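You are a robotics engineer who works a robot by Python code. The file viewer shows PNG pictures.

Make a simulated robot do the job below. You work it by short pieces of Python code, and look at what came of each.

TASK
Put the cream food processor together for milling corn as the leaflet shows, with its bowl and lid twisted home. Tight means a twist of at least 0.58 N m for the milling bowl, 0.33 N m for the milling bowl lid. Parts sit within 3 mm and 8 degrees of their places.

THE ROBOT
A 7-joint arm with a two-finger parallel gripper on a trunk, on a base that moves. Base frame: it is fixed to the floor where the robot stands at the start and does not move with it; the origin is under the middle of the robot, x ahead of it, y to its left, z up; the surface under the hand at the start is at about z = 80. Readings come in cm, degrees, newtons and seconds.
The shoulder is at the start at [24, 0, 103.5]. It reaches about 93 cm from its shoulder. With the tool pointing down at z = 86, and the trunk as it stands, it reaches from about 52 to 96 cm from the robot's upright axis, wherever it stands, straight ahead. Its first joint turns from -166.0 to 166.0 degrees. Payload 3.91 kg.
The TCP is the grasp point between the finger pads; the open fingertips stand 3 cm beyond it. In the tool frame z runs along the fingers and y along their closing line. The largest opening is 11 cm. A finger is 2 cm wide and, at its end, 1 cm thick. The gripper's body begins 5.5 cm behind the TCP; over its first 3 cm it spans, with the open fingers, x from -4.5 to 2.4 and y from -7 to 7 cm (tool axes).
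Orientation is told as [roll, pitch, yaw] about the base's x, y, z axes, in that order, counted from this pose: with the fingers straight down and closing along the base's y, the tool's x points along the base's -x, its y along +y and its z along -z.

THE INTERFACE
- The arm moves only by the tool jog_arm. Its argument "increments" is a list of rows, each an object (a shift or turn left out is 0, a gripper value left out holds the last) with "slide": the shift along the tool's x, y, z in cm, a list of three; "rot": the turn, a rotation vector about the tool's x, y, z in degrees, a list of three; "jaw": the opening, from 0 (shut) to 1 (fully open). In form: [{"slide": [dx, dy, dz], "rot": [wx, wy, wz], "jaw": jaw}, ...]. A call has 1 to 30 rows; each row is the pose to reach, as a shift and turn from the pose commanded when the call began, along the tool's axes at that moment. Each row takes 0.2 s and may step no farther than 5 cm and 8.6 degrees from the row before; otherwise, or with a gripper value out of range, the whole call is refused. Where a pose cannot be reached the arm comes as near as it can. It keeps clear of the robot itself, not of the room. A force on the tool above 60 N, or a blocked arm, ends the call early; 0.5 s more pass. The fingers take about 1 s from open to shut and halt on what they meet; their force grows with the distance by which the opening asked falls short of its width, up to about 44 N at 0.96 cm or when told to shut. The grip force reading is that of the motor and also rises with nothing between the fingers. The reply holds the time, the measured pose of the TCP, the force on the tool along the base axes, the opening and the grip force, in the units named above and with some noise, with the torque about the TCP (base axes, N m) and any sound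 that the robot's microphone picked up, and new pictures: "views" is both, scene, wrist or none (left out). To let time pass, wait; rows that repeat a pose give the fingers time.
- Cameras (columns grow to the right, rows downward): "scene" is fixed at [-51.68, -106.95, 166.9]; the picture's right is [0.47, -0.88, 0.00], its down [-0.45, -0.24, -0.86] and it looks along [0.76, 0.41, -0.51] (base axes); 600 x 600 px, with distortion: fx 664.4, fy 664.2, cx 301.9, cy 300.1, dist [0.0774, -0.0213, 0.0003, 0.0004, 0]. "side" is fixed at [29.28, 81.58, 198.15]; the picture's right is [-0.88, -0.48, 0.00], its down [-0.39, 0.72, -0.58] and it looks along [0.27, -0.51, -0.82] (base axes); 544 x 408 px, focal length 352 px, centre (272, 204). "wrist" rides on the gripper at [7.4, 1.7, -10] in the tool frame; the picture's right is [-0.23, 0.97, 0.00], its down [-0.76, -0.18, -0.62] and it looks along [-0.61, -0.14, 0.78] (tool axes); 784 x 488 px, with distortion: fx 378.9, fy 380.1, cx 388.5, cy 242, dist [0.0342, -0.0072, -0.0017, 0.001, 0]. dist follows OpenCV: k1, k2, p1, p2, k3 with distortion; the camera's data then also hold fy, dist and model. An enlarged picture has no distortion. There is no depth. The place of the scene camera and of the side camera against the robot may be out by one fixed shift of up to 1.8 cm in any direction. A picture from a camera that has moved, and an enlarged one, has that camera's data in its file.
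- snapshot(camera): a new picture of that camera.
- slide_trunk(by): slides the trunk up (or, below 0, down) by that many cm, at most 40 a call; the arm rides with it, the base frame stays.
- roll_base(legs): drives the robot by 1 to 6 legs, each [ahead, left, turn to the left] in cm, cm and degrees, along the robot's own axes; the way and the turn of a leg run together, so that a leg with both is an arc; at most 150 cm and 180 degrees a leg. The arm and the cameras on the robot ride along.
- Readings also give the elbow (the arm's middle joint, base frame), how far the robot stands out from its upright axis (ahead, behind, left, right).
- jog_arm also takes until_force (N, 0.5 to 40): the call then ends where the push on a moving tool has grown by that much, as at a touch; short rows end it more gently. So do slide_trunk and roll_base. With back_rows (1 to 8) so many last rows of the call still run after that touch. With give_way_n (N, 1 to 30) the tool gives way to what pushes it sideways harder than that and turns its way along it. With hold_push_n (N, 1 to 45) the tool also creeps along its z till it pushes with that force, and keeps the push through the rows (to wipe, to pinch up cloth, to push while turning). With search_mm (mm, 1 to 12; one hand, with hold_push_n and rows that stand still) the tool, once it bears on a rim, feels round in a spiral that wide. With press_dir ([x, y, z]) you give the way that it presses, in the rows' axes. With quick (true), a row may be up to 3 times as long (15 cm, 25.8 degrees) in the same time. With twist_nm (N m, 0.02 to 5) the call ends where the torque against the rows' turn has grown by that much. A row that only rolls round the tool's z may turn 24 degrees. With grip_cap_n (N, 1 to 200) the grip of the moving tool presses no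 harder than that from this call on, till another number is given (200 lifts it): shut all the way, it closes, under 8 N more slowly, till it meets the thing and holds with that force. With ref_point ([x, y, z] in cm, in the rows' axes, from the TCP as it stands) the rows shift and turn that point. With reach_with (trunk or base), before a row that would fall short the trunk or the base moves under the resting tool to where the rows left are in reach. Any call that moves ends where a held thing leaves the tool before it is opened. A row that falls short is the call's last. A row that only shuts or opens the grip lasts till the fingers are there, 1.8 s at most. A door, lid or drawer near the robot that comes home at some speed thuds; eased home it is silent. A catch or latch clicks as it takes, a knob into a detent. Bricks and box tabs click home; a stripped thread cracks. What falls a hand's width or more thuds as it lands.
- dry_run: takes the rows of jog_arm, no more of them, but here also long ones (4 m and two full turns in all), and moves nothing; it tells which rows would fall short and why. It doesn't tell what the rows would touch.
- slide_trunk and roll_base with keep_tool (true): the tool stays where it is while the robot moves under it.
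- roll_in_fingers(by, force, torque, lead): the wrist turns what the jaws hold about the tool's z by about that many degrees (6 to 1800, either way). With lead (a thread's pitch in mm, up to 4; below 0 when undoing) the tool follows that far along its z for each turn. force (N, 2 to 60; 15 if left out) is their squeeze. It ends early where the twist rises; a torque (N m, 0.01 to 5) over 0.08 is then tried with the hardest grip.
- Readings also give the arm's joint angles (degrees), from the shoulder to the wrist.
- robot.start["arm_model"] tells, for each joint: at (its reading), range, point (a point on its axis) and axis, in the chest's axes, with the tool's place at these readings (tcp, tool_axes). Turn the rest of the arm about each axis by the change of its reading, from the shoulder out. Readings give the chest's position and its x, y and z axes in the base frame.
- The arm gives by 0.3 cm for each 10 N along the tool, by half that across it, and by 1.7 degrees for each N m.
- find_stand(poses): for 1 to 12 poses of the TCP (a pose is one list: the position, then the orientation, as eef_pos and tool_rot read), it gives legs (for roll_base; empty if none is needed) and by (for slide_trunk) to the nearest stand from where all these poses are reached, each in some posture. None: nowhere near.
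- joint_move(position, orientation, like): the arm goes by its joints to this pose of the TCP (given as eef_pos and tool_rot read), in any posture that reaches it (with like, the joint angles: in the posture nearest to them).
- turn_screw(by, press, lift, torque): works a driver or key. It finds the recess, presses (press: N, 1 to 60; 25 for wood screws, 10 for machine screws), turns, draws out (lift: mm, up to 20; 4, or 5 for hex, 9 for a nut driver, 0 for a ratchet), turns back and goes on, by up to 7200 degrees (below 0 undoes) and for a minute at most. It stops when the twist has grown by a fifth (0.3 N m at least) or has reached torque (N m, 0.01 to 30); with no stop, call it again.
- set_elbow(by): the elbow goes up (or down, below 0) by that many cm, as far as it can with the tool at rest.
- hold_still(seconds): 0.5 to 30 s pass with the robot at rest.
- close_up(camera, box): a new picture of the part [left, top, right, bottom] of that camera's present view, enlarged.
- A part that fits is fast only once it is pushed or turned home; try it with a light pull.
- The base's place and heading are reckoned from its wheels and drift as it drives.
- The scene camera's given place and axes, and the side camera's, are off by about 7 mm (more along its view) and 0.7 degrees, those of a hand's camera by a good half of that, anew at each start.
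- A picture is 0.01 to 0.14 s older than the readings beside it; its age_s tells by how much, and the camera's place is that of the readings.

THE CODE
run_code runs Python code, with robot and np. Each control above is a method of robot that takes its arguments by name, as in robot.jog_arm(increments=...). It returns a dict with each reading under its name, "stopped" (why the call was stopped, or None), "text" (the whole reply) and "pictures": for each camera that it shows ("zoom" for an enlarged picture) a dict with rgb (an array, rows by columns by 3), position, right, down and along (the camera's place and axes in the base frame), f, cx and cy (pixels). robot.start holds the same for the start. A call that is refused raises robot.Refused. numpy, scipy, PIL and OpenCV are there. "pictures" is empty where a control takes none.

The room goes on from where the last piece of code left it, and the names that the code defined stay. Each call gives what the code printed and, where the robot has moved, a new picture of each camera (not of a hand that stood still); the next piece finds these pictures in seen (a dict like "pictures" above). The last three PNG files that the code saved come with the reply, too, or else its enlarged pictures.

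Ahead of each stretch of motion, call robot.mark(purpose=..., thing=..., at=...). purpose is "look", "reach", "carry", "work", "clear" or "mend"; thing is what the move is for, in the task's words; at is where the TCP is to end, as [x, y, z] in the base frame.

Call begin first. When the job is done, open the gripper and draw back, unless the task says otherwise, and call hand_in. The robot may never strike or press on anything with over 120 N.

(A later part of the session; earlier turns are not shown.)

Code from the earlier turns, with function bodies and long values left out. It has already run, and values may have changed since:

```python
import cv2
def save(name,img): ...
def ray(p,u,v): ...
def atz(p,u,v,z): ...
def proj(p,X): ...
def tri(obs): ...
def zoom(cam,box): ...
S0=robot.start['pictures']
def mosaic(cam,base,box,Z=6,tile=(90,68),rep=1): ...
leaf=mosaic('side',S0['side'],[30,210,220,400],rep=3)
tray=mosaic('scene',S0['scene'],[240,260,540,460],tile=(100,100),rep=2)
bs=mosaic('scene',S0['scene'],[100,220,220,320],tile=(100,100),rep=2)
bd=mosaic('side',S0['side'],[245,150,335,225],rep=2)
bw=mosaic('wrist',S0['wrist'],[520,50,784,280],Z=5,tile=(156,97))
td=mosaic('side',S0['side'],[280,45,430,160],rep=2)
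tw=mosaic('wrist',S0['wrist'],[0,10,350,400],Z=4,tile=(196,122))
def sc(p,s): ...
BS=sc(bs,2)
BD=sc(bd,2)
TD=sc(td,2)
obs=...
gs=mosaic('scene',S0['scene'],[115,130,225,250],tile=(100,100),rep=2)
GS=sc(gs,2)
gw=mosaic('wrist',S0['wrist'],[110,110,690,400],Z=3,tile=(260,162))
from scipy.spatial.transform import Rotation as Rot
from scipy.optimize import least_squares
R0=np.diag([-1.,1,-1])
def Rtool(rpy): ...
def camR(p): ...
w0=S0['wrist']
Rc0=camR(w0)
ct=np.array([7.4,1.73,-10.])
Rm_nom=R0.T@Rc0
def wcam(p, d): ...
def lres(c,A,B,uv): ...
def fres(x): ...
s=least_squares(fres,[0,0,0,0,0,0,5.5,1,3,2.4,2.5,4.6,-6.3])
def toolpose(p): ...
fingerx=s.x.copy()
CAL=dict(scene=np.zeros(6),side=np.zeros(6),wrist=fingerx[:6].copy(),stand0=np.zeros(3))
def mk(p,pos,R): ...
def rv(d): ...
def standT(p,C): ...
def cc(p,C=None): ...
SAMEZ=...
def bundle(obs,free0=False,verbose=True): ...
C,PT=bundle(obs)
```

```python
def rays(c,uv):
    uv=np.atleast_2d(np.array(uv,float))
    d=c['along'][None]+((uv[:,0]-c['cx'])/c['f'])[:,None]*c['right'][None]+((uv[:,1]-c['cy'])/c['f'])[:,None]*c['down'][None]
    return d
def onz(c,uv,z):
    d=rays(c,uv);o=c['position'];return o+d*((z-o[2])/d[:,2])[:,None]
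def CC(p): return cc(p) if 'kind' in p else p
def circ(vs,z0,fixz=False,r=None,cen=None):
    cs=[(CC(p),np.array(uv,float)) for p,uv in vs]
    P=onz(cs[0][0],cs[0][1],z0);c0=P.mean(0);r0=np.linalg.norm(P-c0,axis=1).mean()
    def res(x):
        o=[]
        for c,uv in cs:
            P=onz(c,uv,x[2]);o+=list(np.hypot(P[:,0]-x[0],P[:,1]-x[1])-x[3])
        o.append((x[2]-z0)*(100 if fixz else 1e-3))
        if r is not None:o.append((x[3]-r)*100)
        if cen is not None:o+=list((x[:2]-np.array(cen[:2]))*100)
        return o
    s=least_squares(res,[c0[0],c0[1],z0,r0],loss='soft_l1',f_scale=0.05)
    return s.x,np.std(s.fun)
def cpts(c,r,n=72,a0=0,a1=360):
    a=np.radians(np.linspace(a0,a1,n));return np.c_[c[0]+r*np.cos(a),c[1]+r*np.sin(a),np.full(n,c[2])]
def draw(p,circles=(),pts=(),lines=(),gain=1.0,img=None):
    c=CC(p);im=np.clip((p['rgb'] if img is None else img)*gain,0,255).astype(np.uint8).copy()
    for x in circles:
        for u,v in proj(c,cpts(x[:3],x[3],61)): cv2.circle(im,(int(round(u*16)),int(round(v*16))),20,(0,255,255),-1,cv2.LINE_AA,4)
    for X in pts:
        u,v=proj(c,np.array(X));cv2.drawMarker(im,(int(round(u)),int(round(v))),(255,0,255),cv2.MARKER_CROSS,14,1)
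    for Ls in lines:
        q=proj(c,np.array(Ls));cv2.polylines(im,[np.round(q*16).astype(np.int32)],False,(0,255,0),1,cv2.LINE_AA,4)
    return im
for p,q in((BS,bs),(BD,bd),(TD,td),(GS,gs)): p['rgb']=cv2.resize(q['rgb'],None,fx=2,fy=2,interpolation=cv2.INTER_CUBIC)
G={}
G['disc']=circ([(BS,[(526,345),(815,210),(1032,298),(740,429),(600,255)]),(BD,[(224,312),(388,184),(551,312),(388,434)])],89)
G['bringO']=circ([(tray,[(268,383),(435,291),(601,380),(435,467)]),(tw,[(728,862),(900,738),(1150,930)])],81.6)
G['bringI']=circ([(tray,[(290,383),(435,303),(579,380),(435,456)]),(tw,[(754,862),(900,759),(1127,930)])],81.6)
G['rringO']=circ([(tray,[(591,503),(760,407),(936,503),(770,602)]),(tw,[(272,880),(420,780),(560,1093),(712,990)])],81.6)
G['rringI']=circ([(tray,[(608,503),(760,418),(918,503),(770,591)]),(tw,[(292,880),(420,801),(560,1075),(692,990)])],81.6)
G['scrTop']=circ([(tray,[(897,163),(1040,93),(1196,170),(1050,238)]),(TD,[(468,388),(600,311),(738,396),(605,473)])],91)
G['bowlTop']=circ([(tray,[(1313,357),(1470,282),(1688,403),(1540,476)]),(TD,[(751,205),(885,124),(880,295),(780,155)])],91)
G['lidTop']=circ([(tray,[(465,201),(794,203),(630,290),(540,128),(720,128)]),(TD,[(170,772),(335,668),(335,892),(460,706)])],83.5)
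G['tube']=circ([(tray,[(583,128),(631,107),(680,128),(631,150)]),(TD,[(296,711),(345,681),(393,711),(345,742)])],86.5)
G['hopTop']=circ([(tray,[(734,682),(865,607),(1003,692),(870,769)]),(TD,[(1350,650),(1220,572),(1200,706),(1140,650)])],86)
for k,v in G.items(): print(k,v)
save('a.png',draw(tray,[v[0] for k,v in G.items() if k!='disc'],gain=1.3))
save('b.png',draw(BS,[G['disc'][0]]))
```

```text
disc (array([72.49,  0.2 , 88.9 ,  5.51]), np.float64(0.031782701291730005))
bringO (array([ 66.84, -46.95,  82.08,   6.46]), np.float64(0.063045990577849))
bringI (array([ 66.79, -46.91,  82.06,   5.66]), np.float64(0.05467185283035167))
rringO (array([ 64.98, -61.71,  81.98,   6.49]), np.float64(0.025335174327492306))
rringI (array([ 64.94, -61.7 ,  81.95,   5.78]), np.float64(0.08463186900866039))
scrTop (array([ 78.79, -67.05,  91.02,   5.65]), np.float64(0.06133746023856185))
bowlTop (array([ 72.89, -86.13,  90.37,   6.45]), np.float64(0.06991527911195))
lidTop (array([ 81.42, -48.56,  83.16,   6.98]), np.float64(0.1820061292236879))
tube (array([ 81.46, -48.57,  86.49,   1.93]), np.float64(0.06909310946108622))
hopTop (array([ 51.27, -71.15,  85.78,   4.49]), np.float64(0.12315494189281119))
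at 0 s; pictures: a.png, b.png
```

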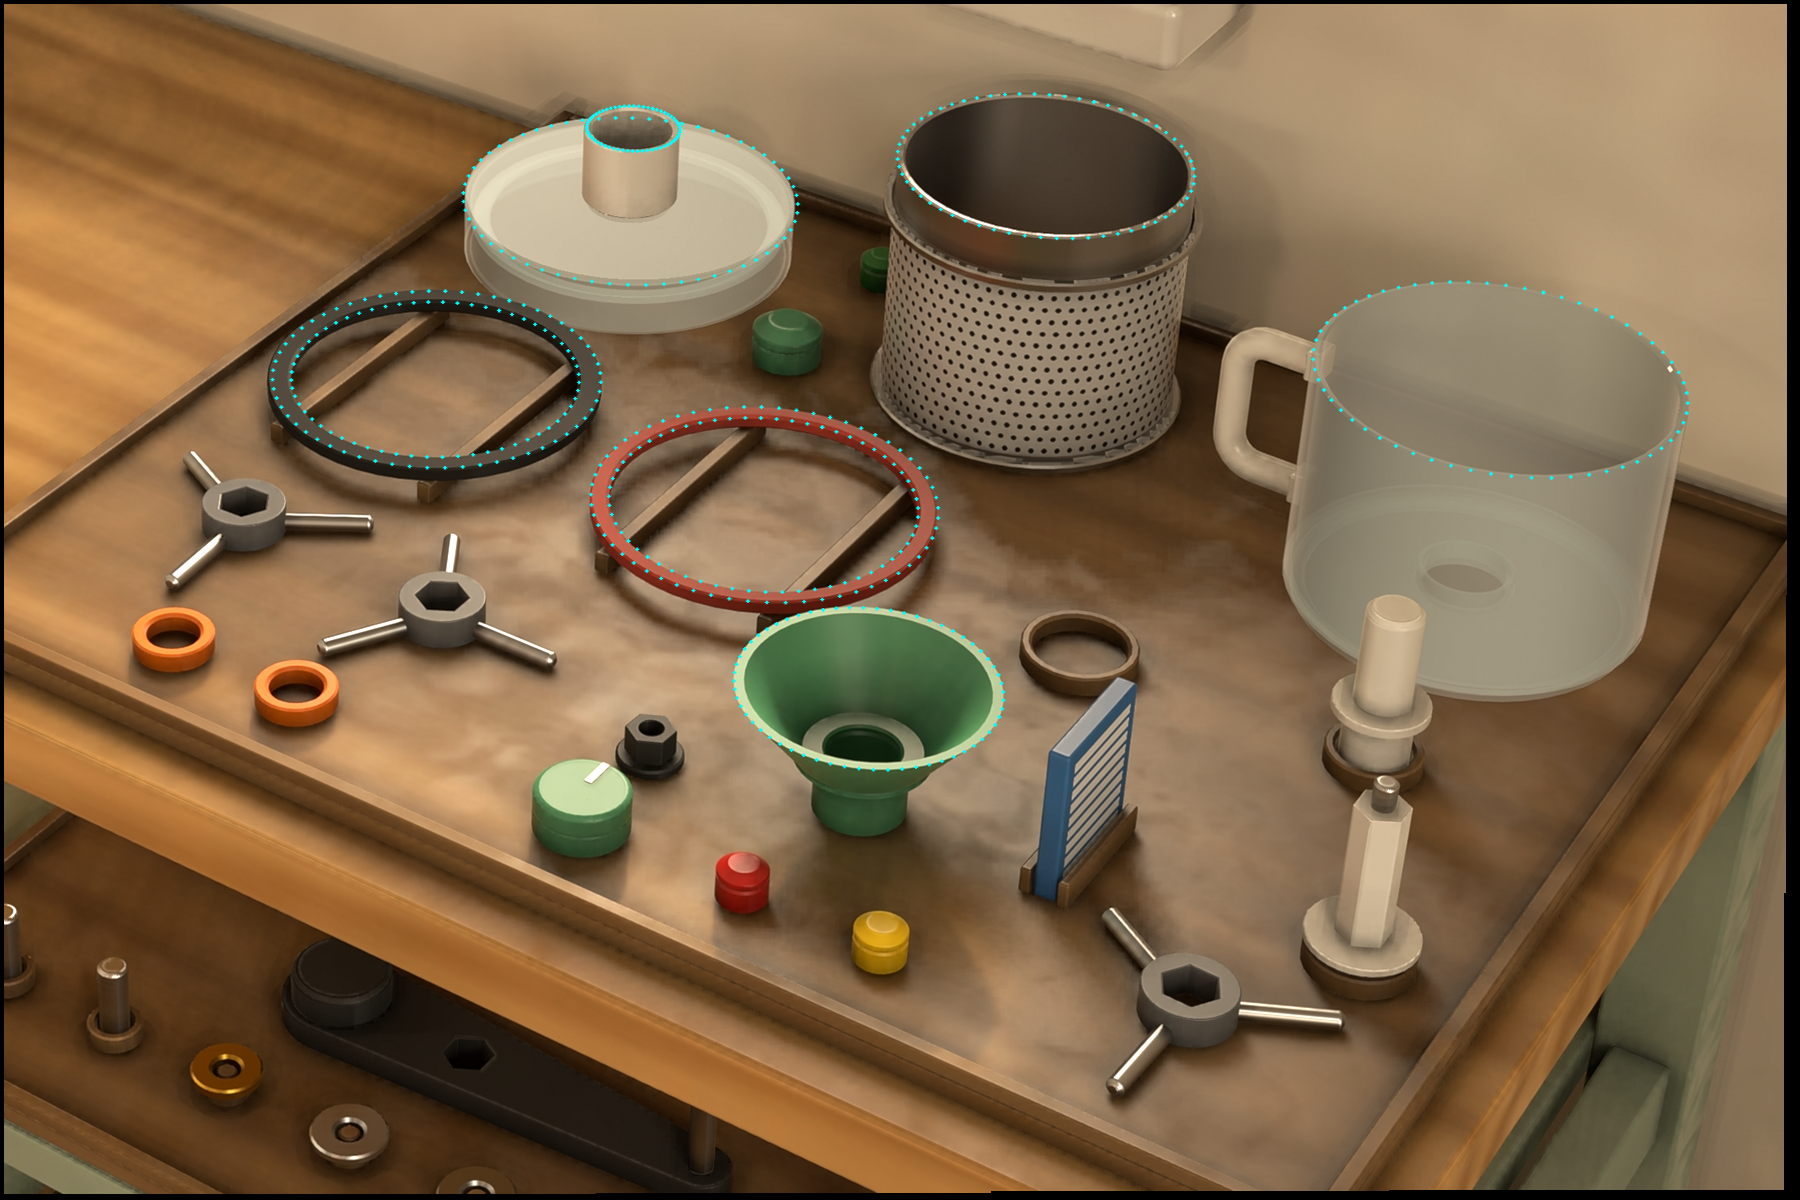

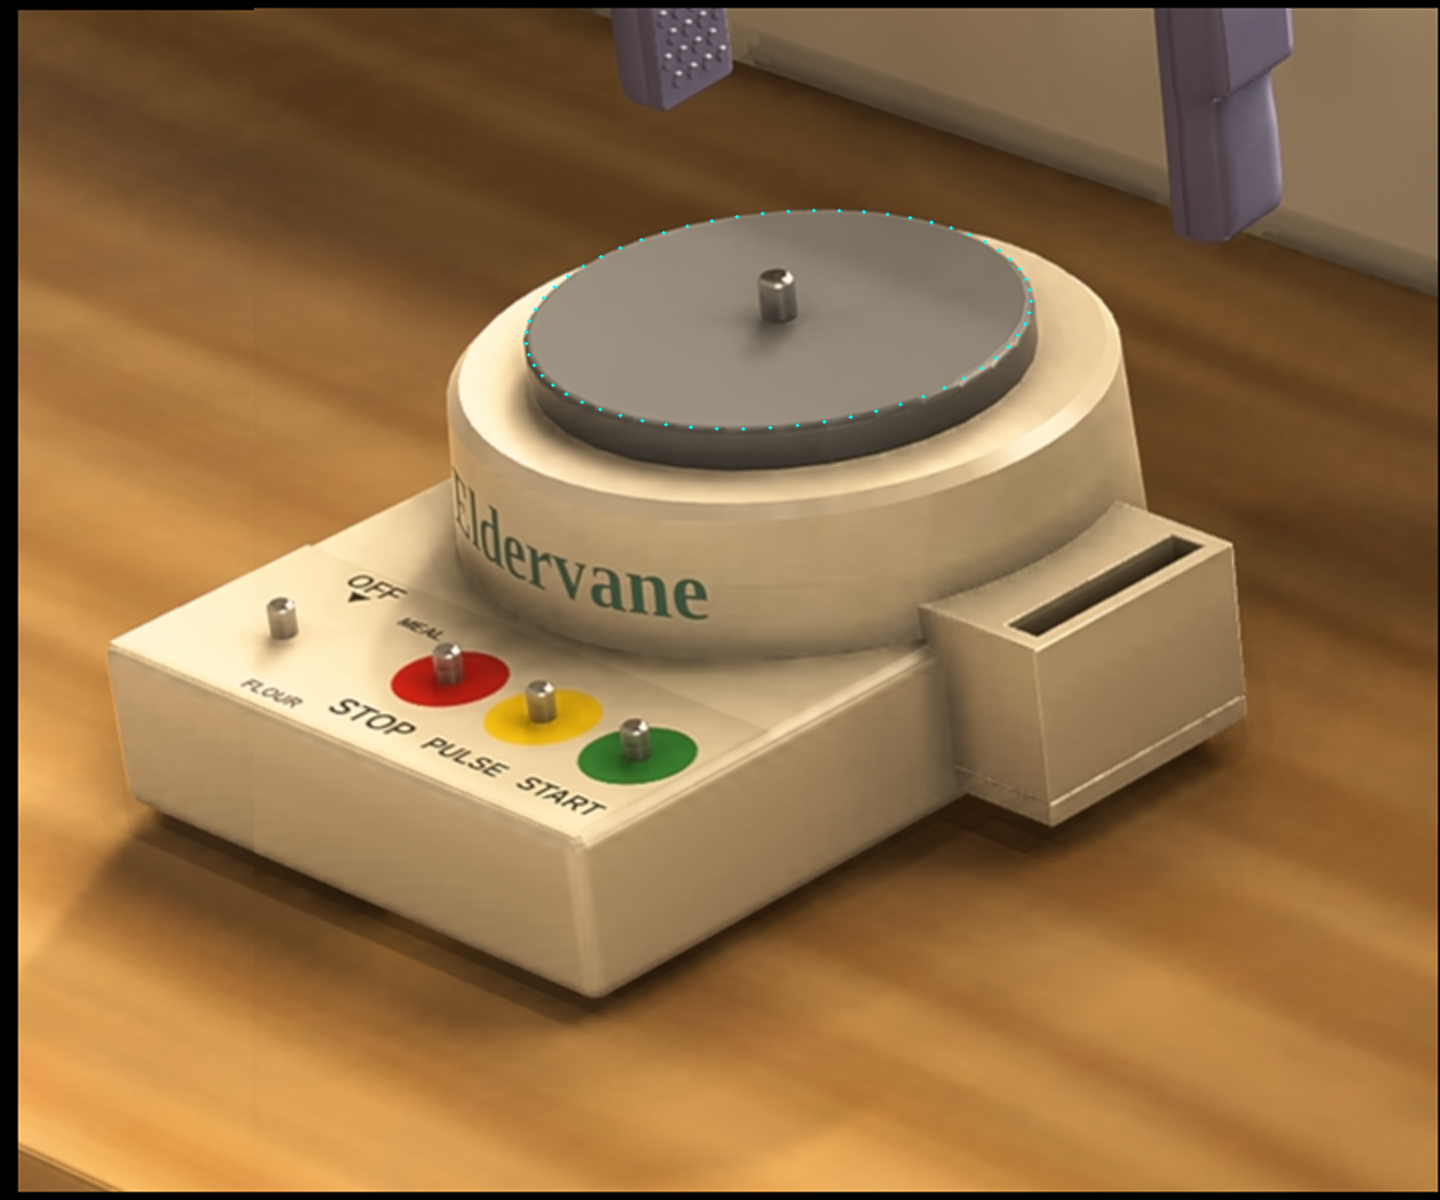

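```python
def zat(p,cen,r,uv,far=False):
    c=CC(p);d=rays(c,uv)[0];o=c['position'];q=o[:2]-np.array(cen[:2])
    a=d[:2]@d[:2];b=2*q@d[:2];k=q@q-r*r;D=max(b*b-4*a*k,0)
    t=(-b+(1 if far else -1)*np.sqrt(D))/(2*a);return round(float(o[2]+t*d[2]),2)
def sil(p,cen,uvs):
    c=CC(p);o=c['position'];q=np.array(cen[:2])-o[:2];out=[]
    for d in rays(c,uvs): out.append((d[0]*q[1]-d[1]*q[0])/np.linalg.norm(d[:2]))
    return 'dia %.2f off %.2f'%(abs(out[0]-out[1]),np.mean(out))
cC=PT['pinC']
print('disc',sil(BS,cC,[(526,370),(1037,325)]),'shoulder z',zat(BS,cC,5.56,(750,469)),'dome',sil(BS,cC,[(447,400),(1122,345)]),'deck',zat(BS,cC,7.3,(730,660)))
print('pinC',sil(BS,cC,[(759,298),(797,298)]),'pinK',sil(bw,PT['pinK'],[(990,334),(1012,304)]),sil(BS,PT['pinK'],[(268,620),(298,620)]),zat(BS,PT['pinK'],.3,(284,639)))
for n,l,r_,bot in [('red',(715,885),(770,885),(742,913)),('yel',(852,943),(909,943),(881,975)),('knob',(532,810),(633,810),(582,857)),('nut',(752,343),(823,343),(788,376)),('sp1',(133,638),(215,638),(174,672)),('b2',(399,608),(486,608),(443,649)),('coup',(616,755),(685,755),(650,780))]:
    s_=sil(tray,PT[n],[l,r_]);d=float(s_.split()[1]);print(n,PT[n],s_,'bottom',zat(tray,PT[n],d/2,bot))
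print('coup hex',sil(tray,PT['coup'],[(625,738),(677,738)]))
sh=PT['shaft'];print('shaft flange',sil(tray,sh,[(1302,935),(1423,935)]),zat(tray,sh,1.85,(1362,968)),zat(tray,sh,1.85,(1362,978)),'hex',sil(tray,sh,[(1348,860),(1405,860)]),'hex top',zat(tray,sh,.85,(1385,824)),'pin',sil(tray,sh,[(1374,795),(1399,795)]),'holder',zat(tray,sh,1.8,(1358,1000)))
sT=G['scrTop'][0];print('screen band',sil(tray,sT,[(895,190),(1195,195)]),'flange',sil(tray,sT,[(885,200),(1203,220)]),zat(tray,sT,6.0,(1045,282)),'body',sil(tray,sT,[(887,300),(1183,300)]),'foot',sil(tray,sT,[(871,380),(1182,398)]),zat(tray,sT,6.0,(1028,470)))
bT=G['bowlTop'][0];print('bowl',sil(tray,bT,[(1283,570),(1652,600)]),zat(tray,bT,6.45,(1480,701)))
lT=G['tube'][0];print('lid',sil(tray,lT,[(465,230),(793,230)]),zat(tray,lT,6.9,(630,334)),zat(tray,lT,1.93,(630,217)),sil(tray,lT,[(583,170),(679,170)]))
hT=G['hopTop'][0];print('hop',sil(tray,hT,[(812,800),(907,803)]),zat(tray,hT,1.6,(858,836)))
print('handle',tri([(cc(tray),1322,360),(cc(TD),815,322)]),tri([(cc(tray),1296,482),(cc(TD),795,430)]),tri([(cc(tray),1232,400),(cc(TD),768,395)]))
print('sill',tri([(cc(tray),1171,8),(cc(TD),612,187)]),tri([(cc(tray),1168,68),(cc(TD),608,245)]))
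print('sill edge',onz(cc(TD),[(0,530),(612,187)],97))
print('grn',onz(cc(TD),[(391,637)],82.06),onz(cc(tray),[(886,254)],82.06))
print('pusher',onz(cc(tray),[(1374,757)],81.2),onz(cc(tray),[(1397,608)],87))
print('slot',onz(cc(BS),[(1008,625),(1036,636),(1204,546),(1176,535),(1036,650),(1231,543)],85.1))
print('tray rim',onz(cc(TD),[(1046,1318),(1640,565),(70,850),(748,212)],81.2))
```

```text
disc dia 11.18 off -0.04 shoulder z 87.92 dome dia 14.77 off -0.01 deck 84.16
pinC dia 0.82 off -0.02 pinK dia 0.57 off -0.03 dia 0.62 off -0.01 84.34
red [ 45.16 -69.43  82.06] dia 1.81 off 0.04 bottom 80.62
yel [ 44.44 -74.58  82.06] dia 1.82 off 0.05 bottom 80.61
knob [ 45.97 -63.26  82.2 ] dia 3.41 off -0.02 bottom 80.67
nut [ 76.63 -57.79  82.46] dia 2.83 off 0.02 bottom 80.68
sp1 [ 48.23 -45.87  81.47] dia 2.95 off 0.02 bottom 80.62
b2 [ 54.1  -53.74  81.89] dia 3.16 off 0.02 bottom 80.61
coup [ 50.28 -63.76  82.08] dia 2.38 off 0.05 bottom 80.7
coup hex dia 1.79 off 0.04
shaft flange dia 3.71 off 0.01 81.99 81.59 hex dia 1.73 off 0.08 hex top 87.04 pin dia 0.75 off 0.06 holder 80.63
screen band dia 11.38 off 0.07 flange dia 12.15 off 0.10 89.29 body dia 11.39 off 0.09 foot dia 12.20 off 0.10 80.85
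bowl dia 12.97 off 0.07 80.82
lid dia 13.74 off -0.03 80.73 83.34 dia 3.99 off -0.01
hop dia 3.21 off 0.02 80.67
handle (array([ 73.91, -79.63,  88.44]), [array([-1.5,  2. ]), array([-0.5, -2.2])]) (array([ 73.77, -79.38,  83.14]), [array([-0.3,  0.4]), array([-0.1, -0.4])]) (array([ 74.33, -76.65,  85.98]), [array([ 5.7, -7.5]), array([2.2, 8.1])])
sill (array([ 80.88, -70.69,  97.64]), [array([-0.2,  0.3]), array([-0.1, -0.3])]) (array([ 80.78, -70.82,  95.07]), [array([-1.7,  2.4]), array([-0.6, -2.8])])
sill edge [[ 92.7  -39.67  97.  ]
 [ 81.2  -71.64  97.  ]]
grn [[ 83.89 -59.11  82.06]] [[ 83.9  -59.12  82.06]]
pusher [[ 61.46 -86.06  81.2 ]] [[ 62.18 -85.9   87.  ]]
slot [[ 68.7   -8.45  85.1 ]
 [ 68.58  -9.28  85.1 ]
 [ 73.7  -10.04  85.1 ]
 [ 73.84  -9.19  85.1 ]
 [ 68.06  -9.67  85.1 ]
 [ 74.1  -10.48  85.1 ]]
tray rim [[ 45.73 -35.66  81.2 ]
 [ 38.49 -90.68  81.2 ]
 [ 90.09 -41.38  81.2 ]
 [ 82.79 -96.76  81.2 ]]
at 0 s; pictures: none, as the robot has not moved
```

```python
print('sill edge',onz(cc(TD),[(0,690),(300,445),(612,187)],97.64))
sl=mosaic('side',S0['side'],[200,60,345,190])
sl['kind']='side'
AM=robot.start['arm_model'];q0=np.array(AM['at']);JP=np.array(AM['point']);JA=np.array(AM['axis']);JA/=np.linalg.norm(JA,axis=1)[:,None];JR=np.array(AM['range'])
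def fk(q,chest):
    R=np.eye(3);t=np.zeros(3);pts=[];axs=[]
    for i in range(7):
        pts.append(R@JP[i]+t+chest);axs.append(R@JA[i])
        Q=rv(JA[i]*(q[i]-q0[i]));t=R@(JP[i]-Q@JP[i])+t;R=R@Q
    return R@np.array(AM['tcp'])+t+chest,R@np.array(AM['tool_axes']).T,np.array(pts),np.array(axs)
def ik(P,R,chest,qi):
    def res(q):
        p,r,_,_=fk(q,chest);return np.r_[p-P,np.degrees(Rot.from_matrix(r@R.T).as_rotvec())*0.3,(q-qi)*0.0005]
    s=least_squares(res,np.clip(qi,JR[:,0]+.1,JR[:,1]-.1),bounds=(JR[:,0],JR[:,1]));return s.x,np.linalg.norm(s.fun[:6])
poses=[[76,-50,82,0,0,0],[44.4,-74.6,84,0,0,0],[48.2,-45.9,83.7,0,0,0],[62.2,-85.9,88,0,0,0],[51.4,-88.4,88,0,0,0],[68,-82,90,0,0,45],[62.2,6.2,87,0,0,80],[72.5,0.2,92,0,0,0],[72.5,0.2,118,0,0,0],[76.6,-57.8,84,0,0,0],[72.5,6.5,100,0,0,0],[78.8,0,100,0,0,90]]
r=robot.find_stand(poses=poses);print(r['text'])
for chest in ([12,-35,103.5],[12,-35,112]):
    print(chest)
    for p in poses:
        q,e=ik(np.array(p[:3]),Rtool(p[3:]),np.array(chest),q0);print(p,np.round(q),round(e,2),fk(q,np.array(chest))[2][3])
save('a.png',draw(sl,lines=[[[80.88,-70.69,97.64],[80.88+0.131*60,-10.69,97.64]],[[80.88,-70.69,95.07],[80.88+0.131*60,-10.69,95.07]]]))
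```

```text
sill edge [[ 87.89 -30.64  97.64]
 [ 84.6  -49.06  97.64]
 [ 80.87 -70.67  97.64]]
legs: [[7.5, -15.0, 0.0], [0.0, 0.0, -30.0]]
by: 0.0
[12, -35, 103.5]
[76, -50, 82, 0, 0, 0] [-29.  88.  90.  90.  92.  90. 120.] 0.0 [ 55.1  -20.47 102.32]
[44.4, -74.6, 84, 0, 0, 0] [  4.  89.  88. 113.  90.  92.  63.] 0.0 [ 57.67 -40.98 103.03]
[48.2, -45.9, 83.7, 0, 0, 0] [-50.  88.  88. 145.  90.  93.  85.] 0.0 [ 47.9   -9.79 102.15]
[62.2, -85.9, 88, 0, 0, 0] [20. 93. 86. 63. 89. 95. 97.] 0.0 [ 54.53 -50.67 105.6 ]
[51.4, -88.4, 88, 0, 0, 0] [23. 93. 86. 76. 88. 94. 81.] 0.0 [ 53.63 -52.42 105.56]
[68, -82, 90, 0, 0, 45] [16. 95. 86. 59. 88. 96. 60.] 0.0 [ 55.49 -48.28 106.69]
[62.2, 6.2, 87, 0, 0, 80] [-88.  90.  84.  85.  91.  96. 103.] 0.0 [ 26.62   0.87 103.77]
[72.5, 0.2, 92, 0, 0, 0] [-72.  94.  81.  76.  90.  98. 172.] 1.48 [ 36.21  -1.87 106.5 ]
[72.5, 0.2, 118, 0, 0, 0] [-65. 112.  66.  57.  85. 115. 172.] 4.34 [ 38.78  -6.62 118.38]
[76.6, -57.8, 84, 0, 0, 0] [-18.  89.  88.  81.  91.  92. 117.] 0.0 [ 57.32 -27.22 103.29]
[72.5, 6.5, 100, 0, 0, 0] [-73. 100.  78.  68.  90. 101. 172.] 4.51 [ 35.85  -2.3  110.38]
[78.8, 0, 100, 0, 0, 90] [-56. 102.  81.  47.  87. 104.  97.] 0.0 [ 44.71  -7.99 111.41]
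[12, -35, 112]
[76, -50, 82, 0, 0, 0] [-29.  83.  97.  88.  97.  83. 120.] 0.0 [ 54.99 -20.94 107.26]
[44.4, -74.6, 84, 0, 0, 0] [  4.  82.  96. 112. 100.  88.  64.] 0.0 [ 57.25 -40.84 106.4 ]
[48.2, -45.9, 83.7, 0, 0, 0] [-49.  87. 105. 143. 104.  83.  85.] 0.0 [ 48.12 -10.11 109.42]
[62.2, -85.9, 88, 0, 0, 0] [20. 86. 90. 63. 93. 88. 97.] 0.0 [ 54.57 -50.57 109.77]
[51.4, -88.4, 88, 0, 0, 0] [23. 86. 90. 76. 94. 89. 81.] 0.0 [ 53.66 -52.32 109.54]
[68, -82, 90, 0, 0, 45] [15. 88. 89. 60. 92. 90. 59.] 0.0 [ 55.74 -47.97 110.73]
[62.2, 6.2, 87, 0, 0, 80] [-88.  86.  93.  85.  93.  87. 103.] 0.0 [ 26.49   0.81 109.54]
[72.5, 0.2, 92, 0, 0, 0] [-73.  92.  91.  78.  90.  88. 172.] 1.29 [ 35.83  -1.59 113.02]
[72.5, 0.2, 118, 0, 0, 0] [-66. 103.  65.  64.  90. 115. 172.] 2.84 [ 38.84  -4.4  121.38]
[76.6, -57.8, 84, 0, 0, 0] [-18.  84.  94.  80.  95.  85. 117.] 0.0 [ 57.15 -27.5  107.93]
[72.5, 6.5, 100, 0, 0, 0] [-74.  97.  87.  72.  90.  92. 172.] 3.93 [ 35.16  -1.61 116.46]
[78.8, 0, 100, 0, 0, 90] [-59.  95.  84.  54.  89.  98.  94.] 0.0 [ 43.49  -6.13 115.59]
at 0 s; pictures: scene, wrist, side, a.png
```

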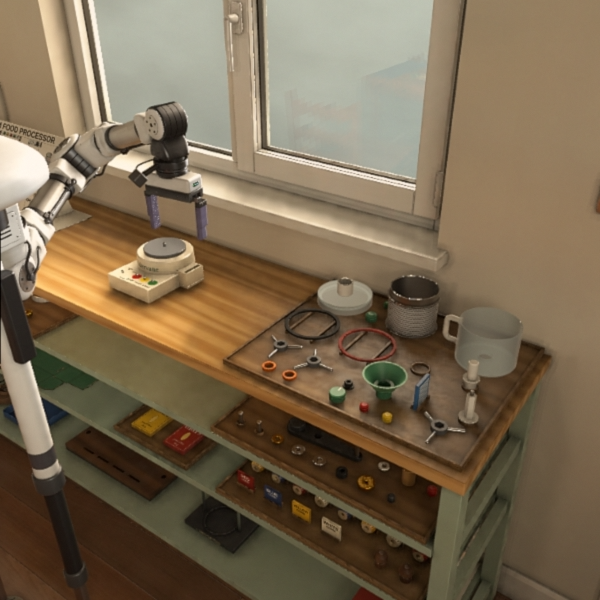

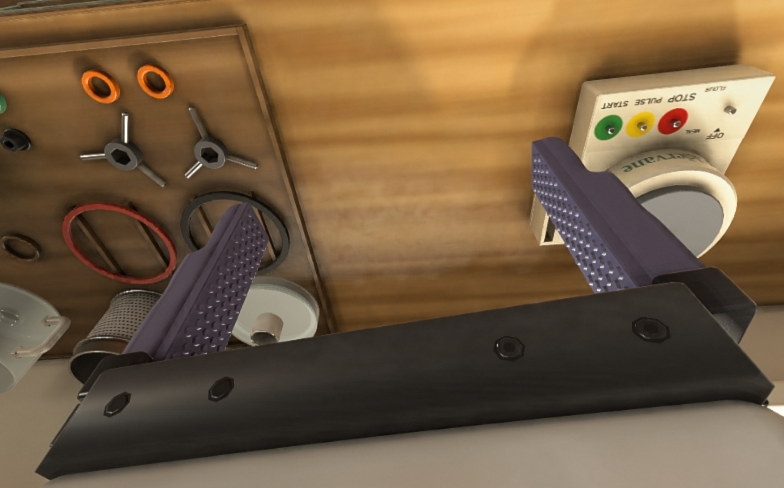

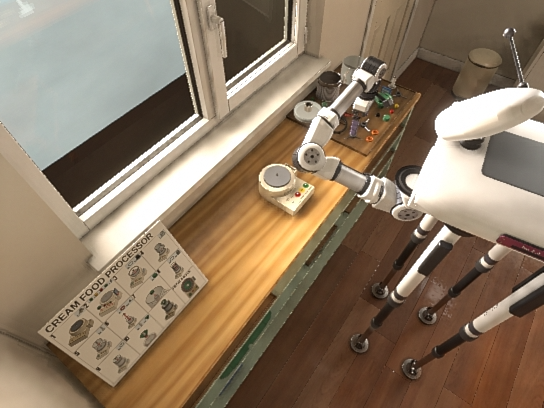

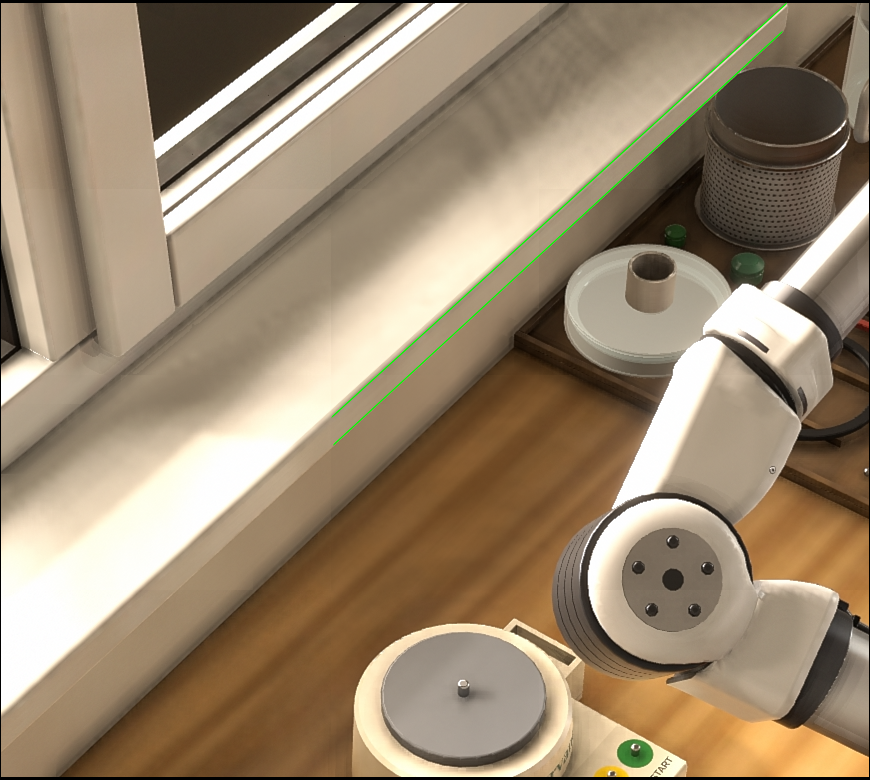

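```python
a=zoom('scene',[0,100,200,300]);b=zoom('side',[370,60,544,260])
a['kind']='scene';b['kind']='side'
save('a.png',a['rgb']);save('b.png',b['rgb'])
print(tri([(S0['scene'],48,175),(S0['side'],437,125)]))
```

```text
(array([ 25.18, -14.51, 125.29]), [array([-7.4,  5.9]), array([-2.5, -4.7])])
at 0 s; pictures: a.png, b.png
```

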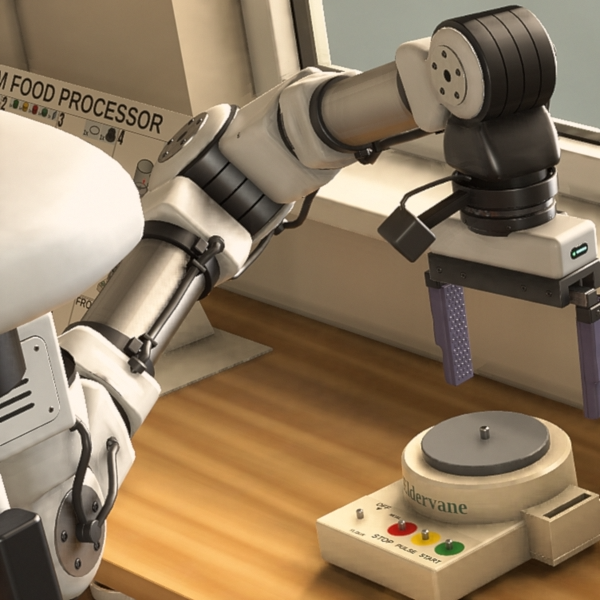

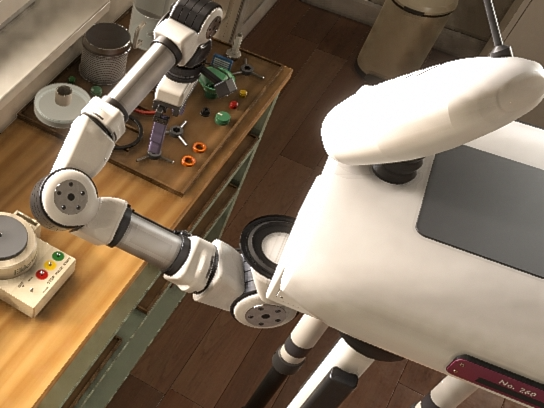

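```python
robot.mark(purpose='reach',thing='red STOP button cap',at=[48,-57.5,110])
r=robot.slide_trunk(by=10,keep_tool=True);print(r['text'])
r=robot.roll_base(legs=[[-2.5,-34,0]]);print(r['text'])
w=robot.snapshot(camera='wrist')['pictures']['wrist'];P,R=toolpose(w);print(P,Rot.from_matrix(R@R0.T).as_euler('xyz',degrees=True))
```

```text
time: 2.2
eef_pos: [50.26, -23.44, 109.97]
tool_rot: [-0.1, 0.1, 0.1]
ft_force: [-0.4, -0.5, -0.2]
moment: [0.02, 0.01, 0.01]
opening: 11.0
grip_force: 0.1
joint angles: [-22.4, 98.6, 65.7, 125.8, 68.3, 104.0, 71.9]
elbow: [58.02, 10.63, 120.74]
trunk travel left (down, up): [-65.0, 3.2]
robot x, y, heading: [-0.19, -0.1, 0.4]
stands out: [64.9, 34.0, 34.0, 34.0]
chest position: [14.04, 0.1, 113.74]
chest axes: [[1.0, 0.0, 0.0], [0.0, 1.0, 0.0], [0.0, 0.0, 1.0]]
time: 5.4
eef_pos: [47.84, -56.76, 110.1]
tool_rot: [-0.1, 0.1, 0.0]
ft_force: [-0.5, -0.1, 0.1]
moment: [-0.01, 0.01, 0.02]
opening: 11.0
grip_force: 0.0
joint angles: [-22.3, 98.7, 65.6, 125.8, 68.2, 104.1, 72.0]
elbow: [55.6, -22.77, 120.48]
trunk travel left (down, up): [-65.2, 3.0]
robot x, y, heading: [-2.4, -33.22, -0.2]
stands out: [64.9, 34.0, 34.0, 34.0]
chest position: [11.55, -33.37, 113.79]
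chest axes: [[1.0, -0.002, 0.0], [0.002, 1.0, -0.0005], [0.0, 0.0005, 1.0]]
[ 47.84 -56.84 110.02] [-0.11  0.01 -0.13]
at 5 s; pictures: scene, wrist, side
```

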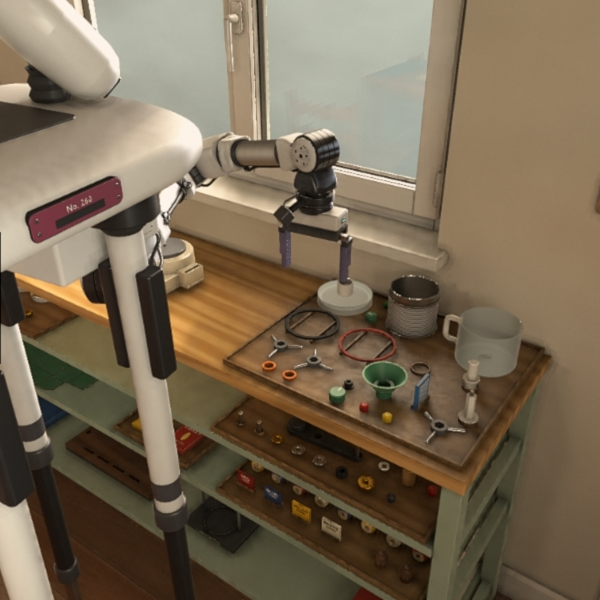

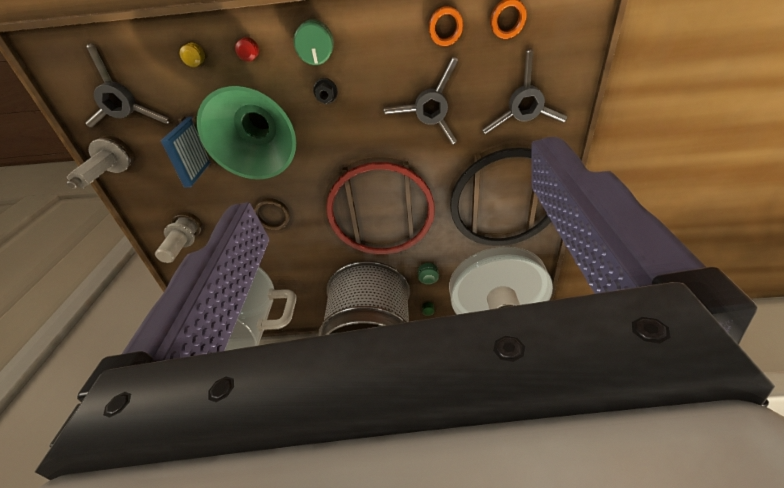

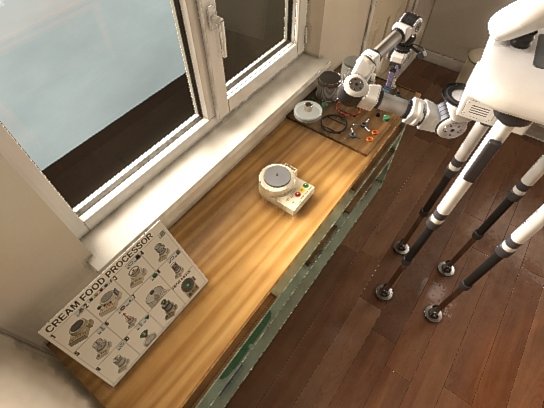

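```python
w1=mosaic('wrist',S0['wrist'],[40,0,400,300],Z=5,tile=(156,97));w1['kind']='wrist'
w2=mosaic('wrist',S0['wrist'],[300,0,600,340],Z=5,tile=(156,97));w2['kind']='wrist'
g2=mosaic('scene',S0['scene'],[260,175,360,290],tile=(100,100),rep=2);g2['kind']='scene'
G2=sc(g2,2);G2['rgb']=cv2.resize(g2['rgb'],None,fx=2,fy=2,interpolation=cv2.INTER_CUBIC)
save('a.png',draw(w1,pts=list(PT.values()),gain=1.4));save('b.png',draw(w2,pts=list(PT.values()),gain=1.4));save('c.png',G2['rgb']*1.3)
```

```text
at 5 s; pictures: a.png, b.png, c.png
```

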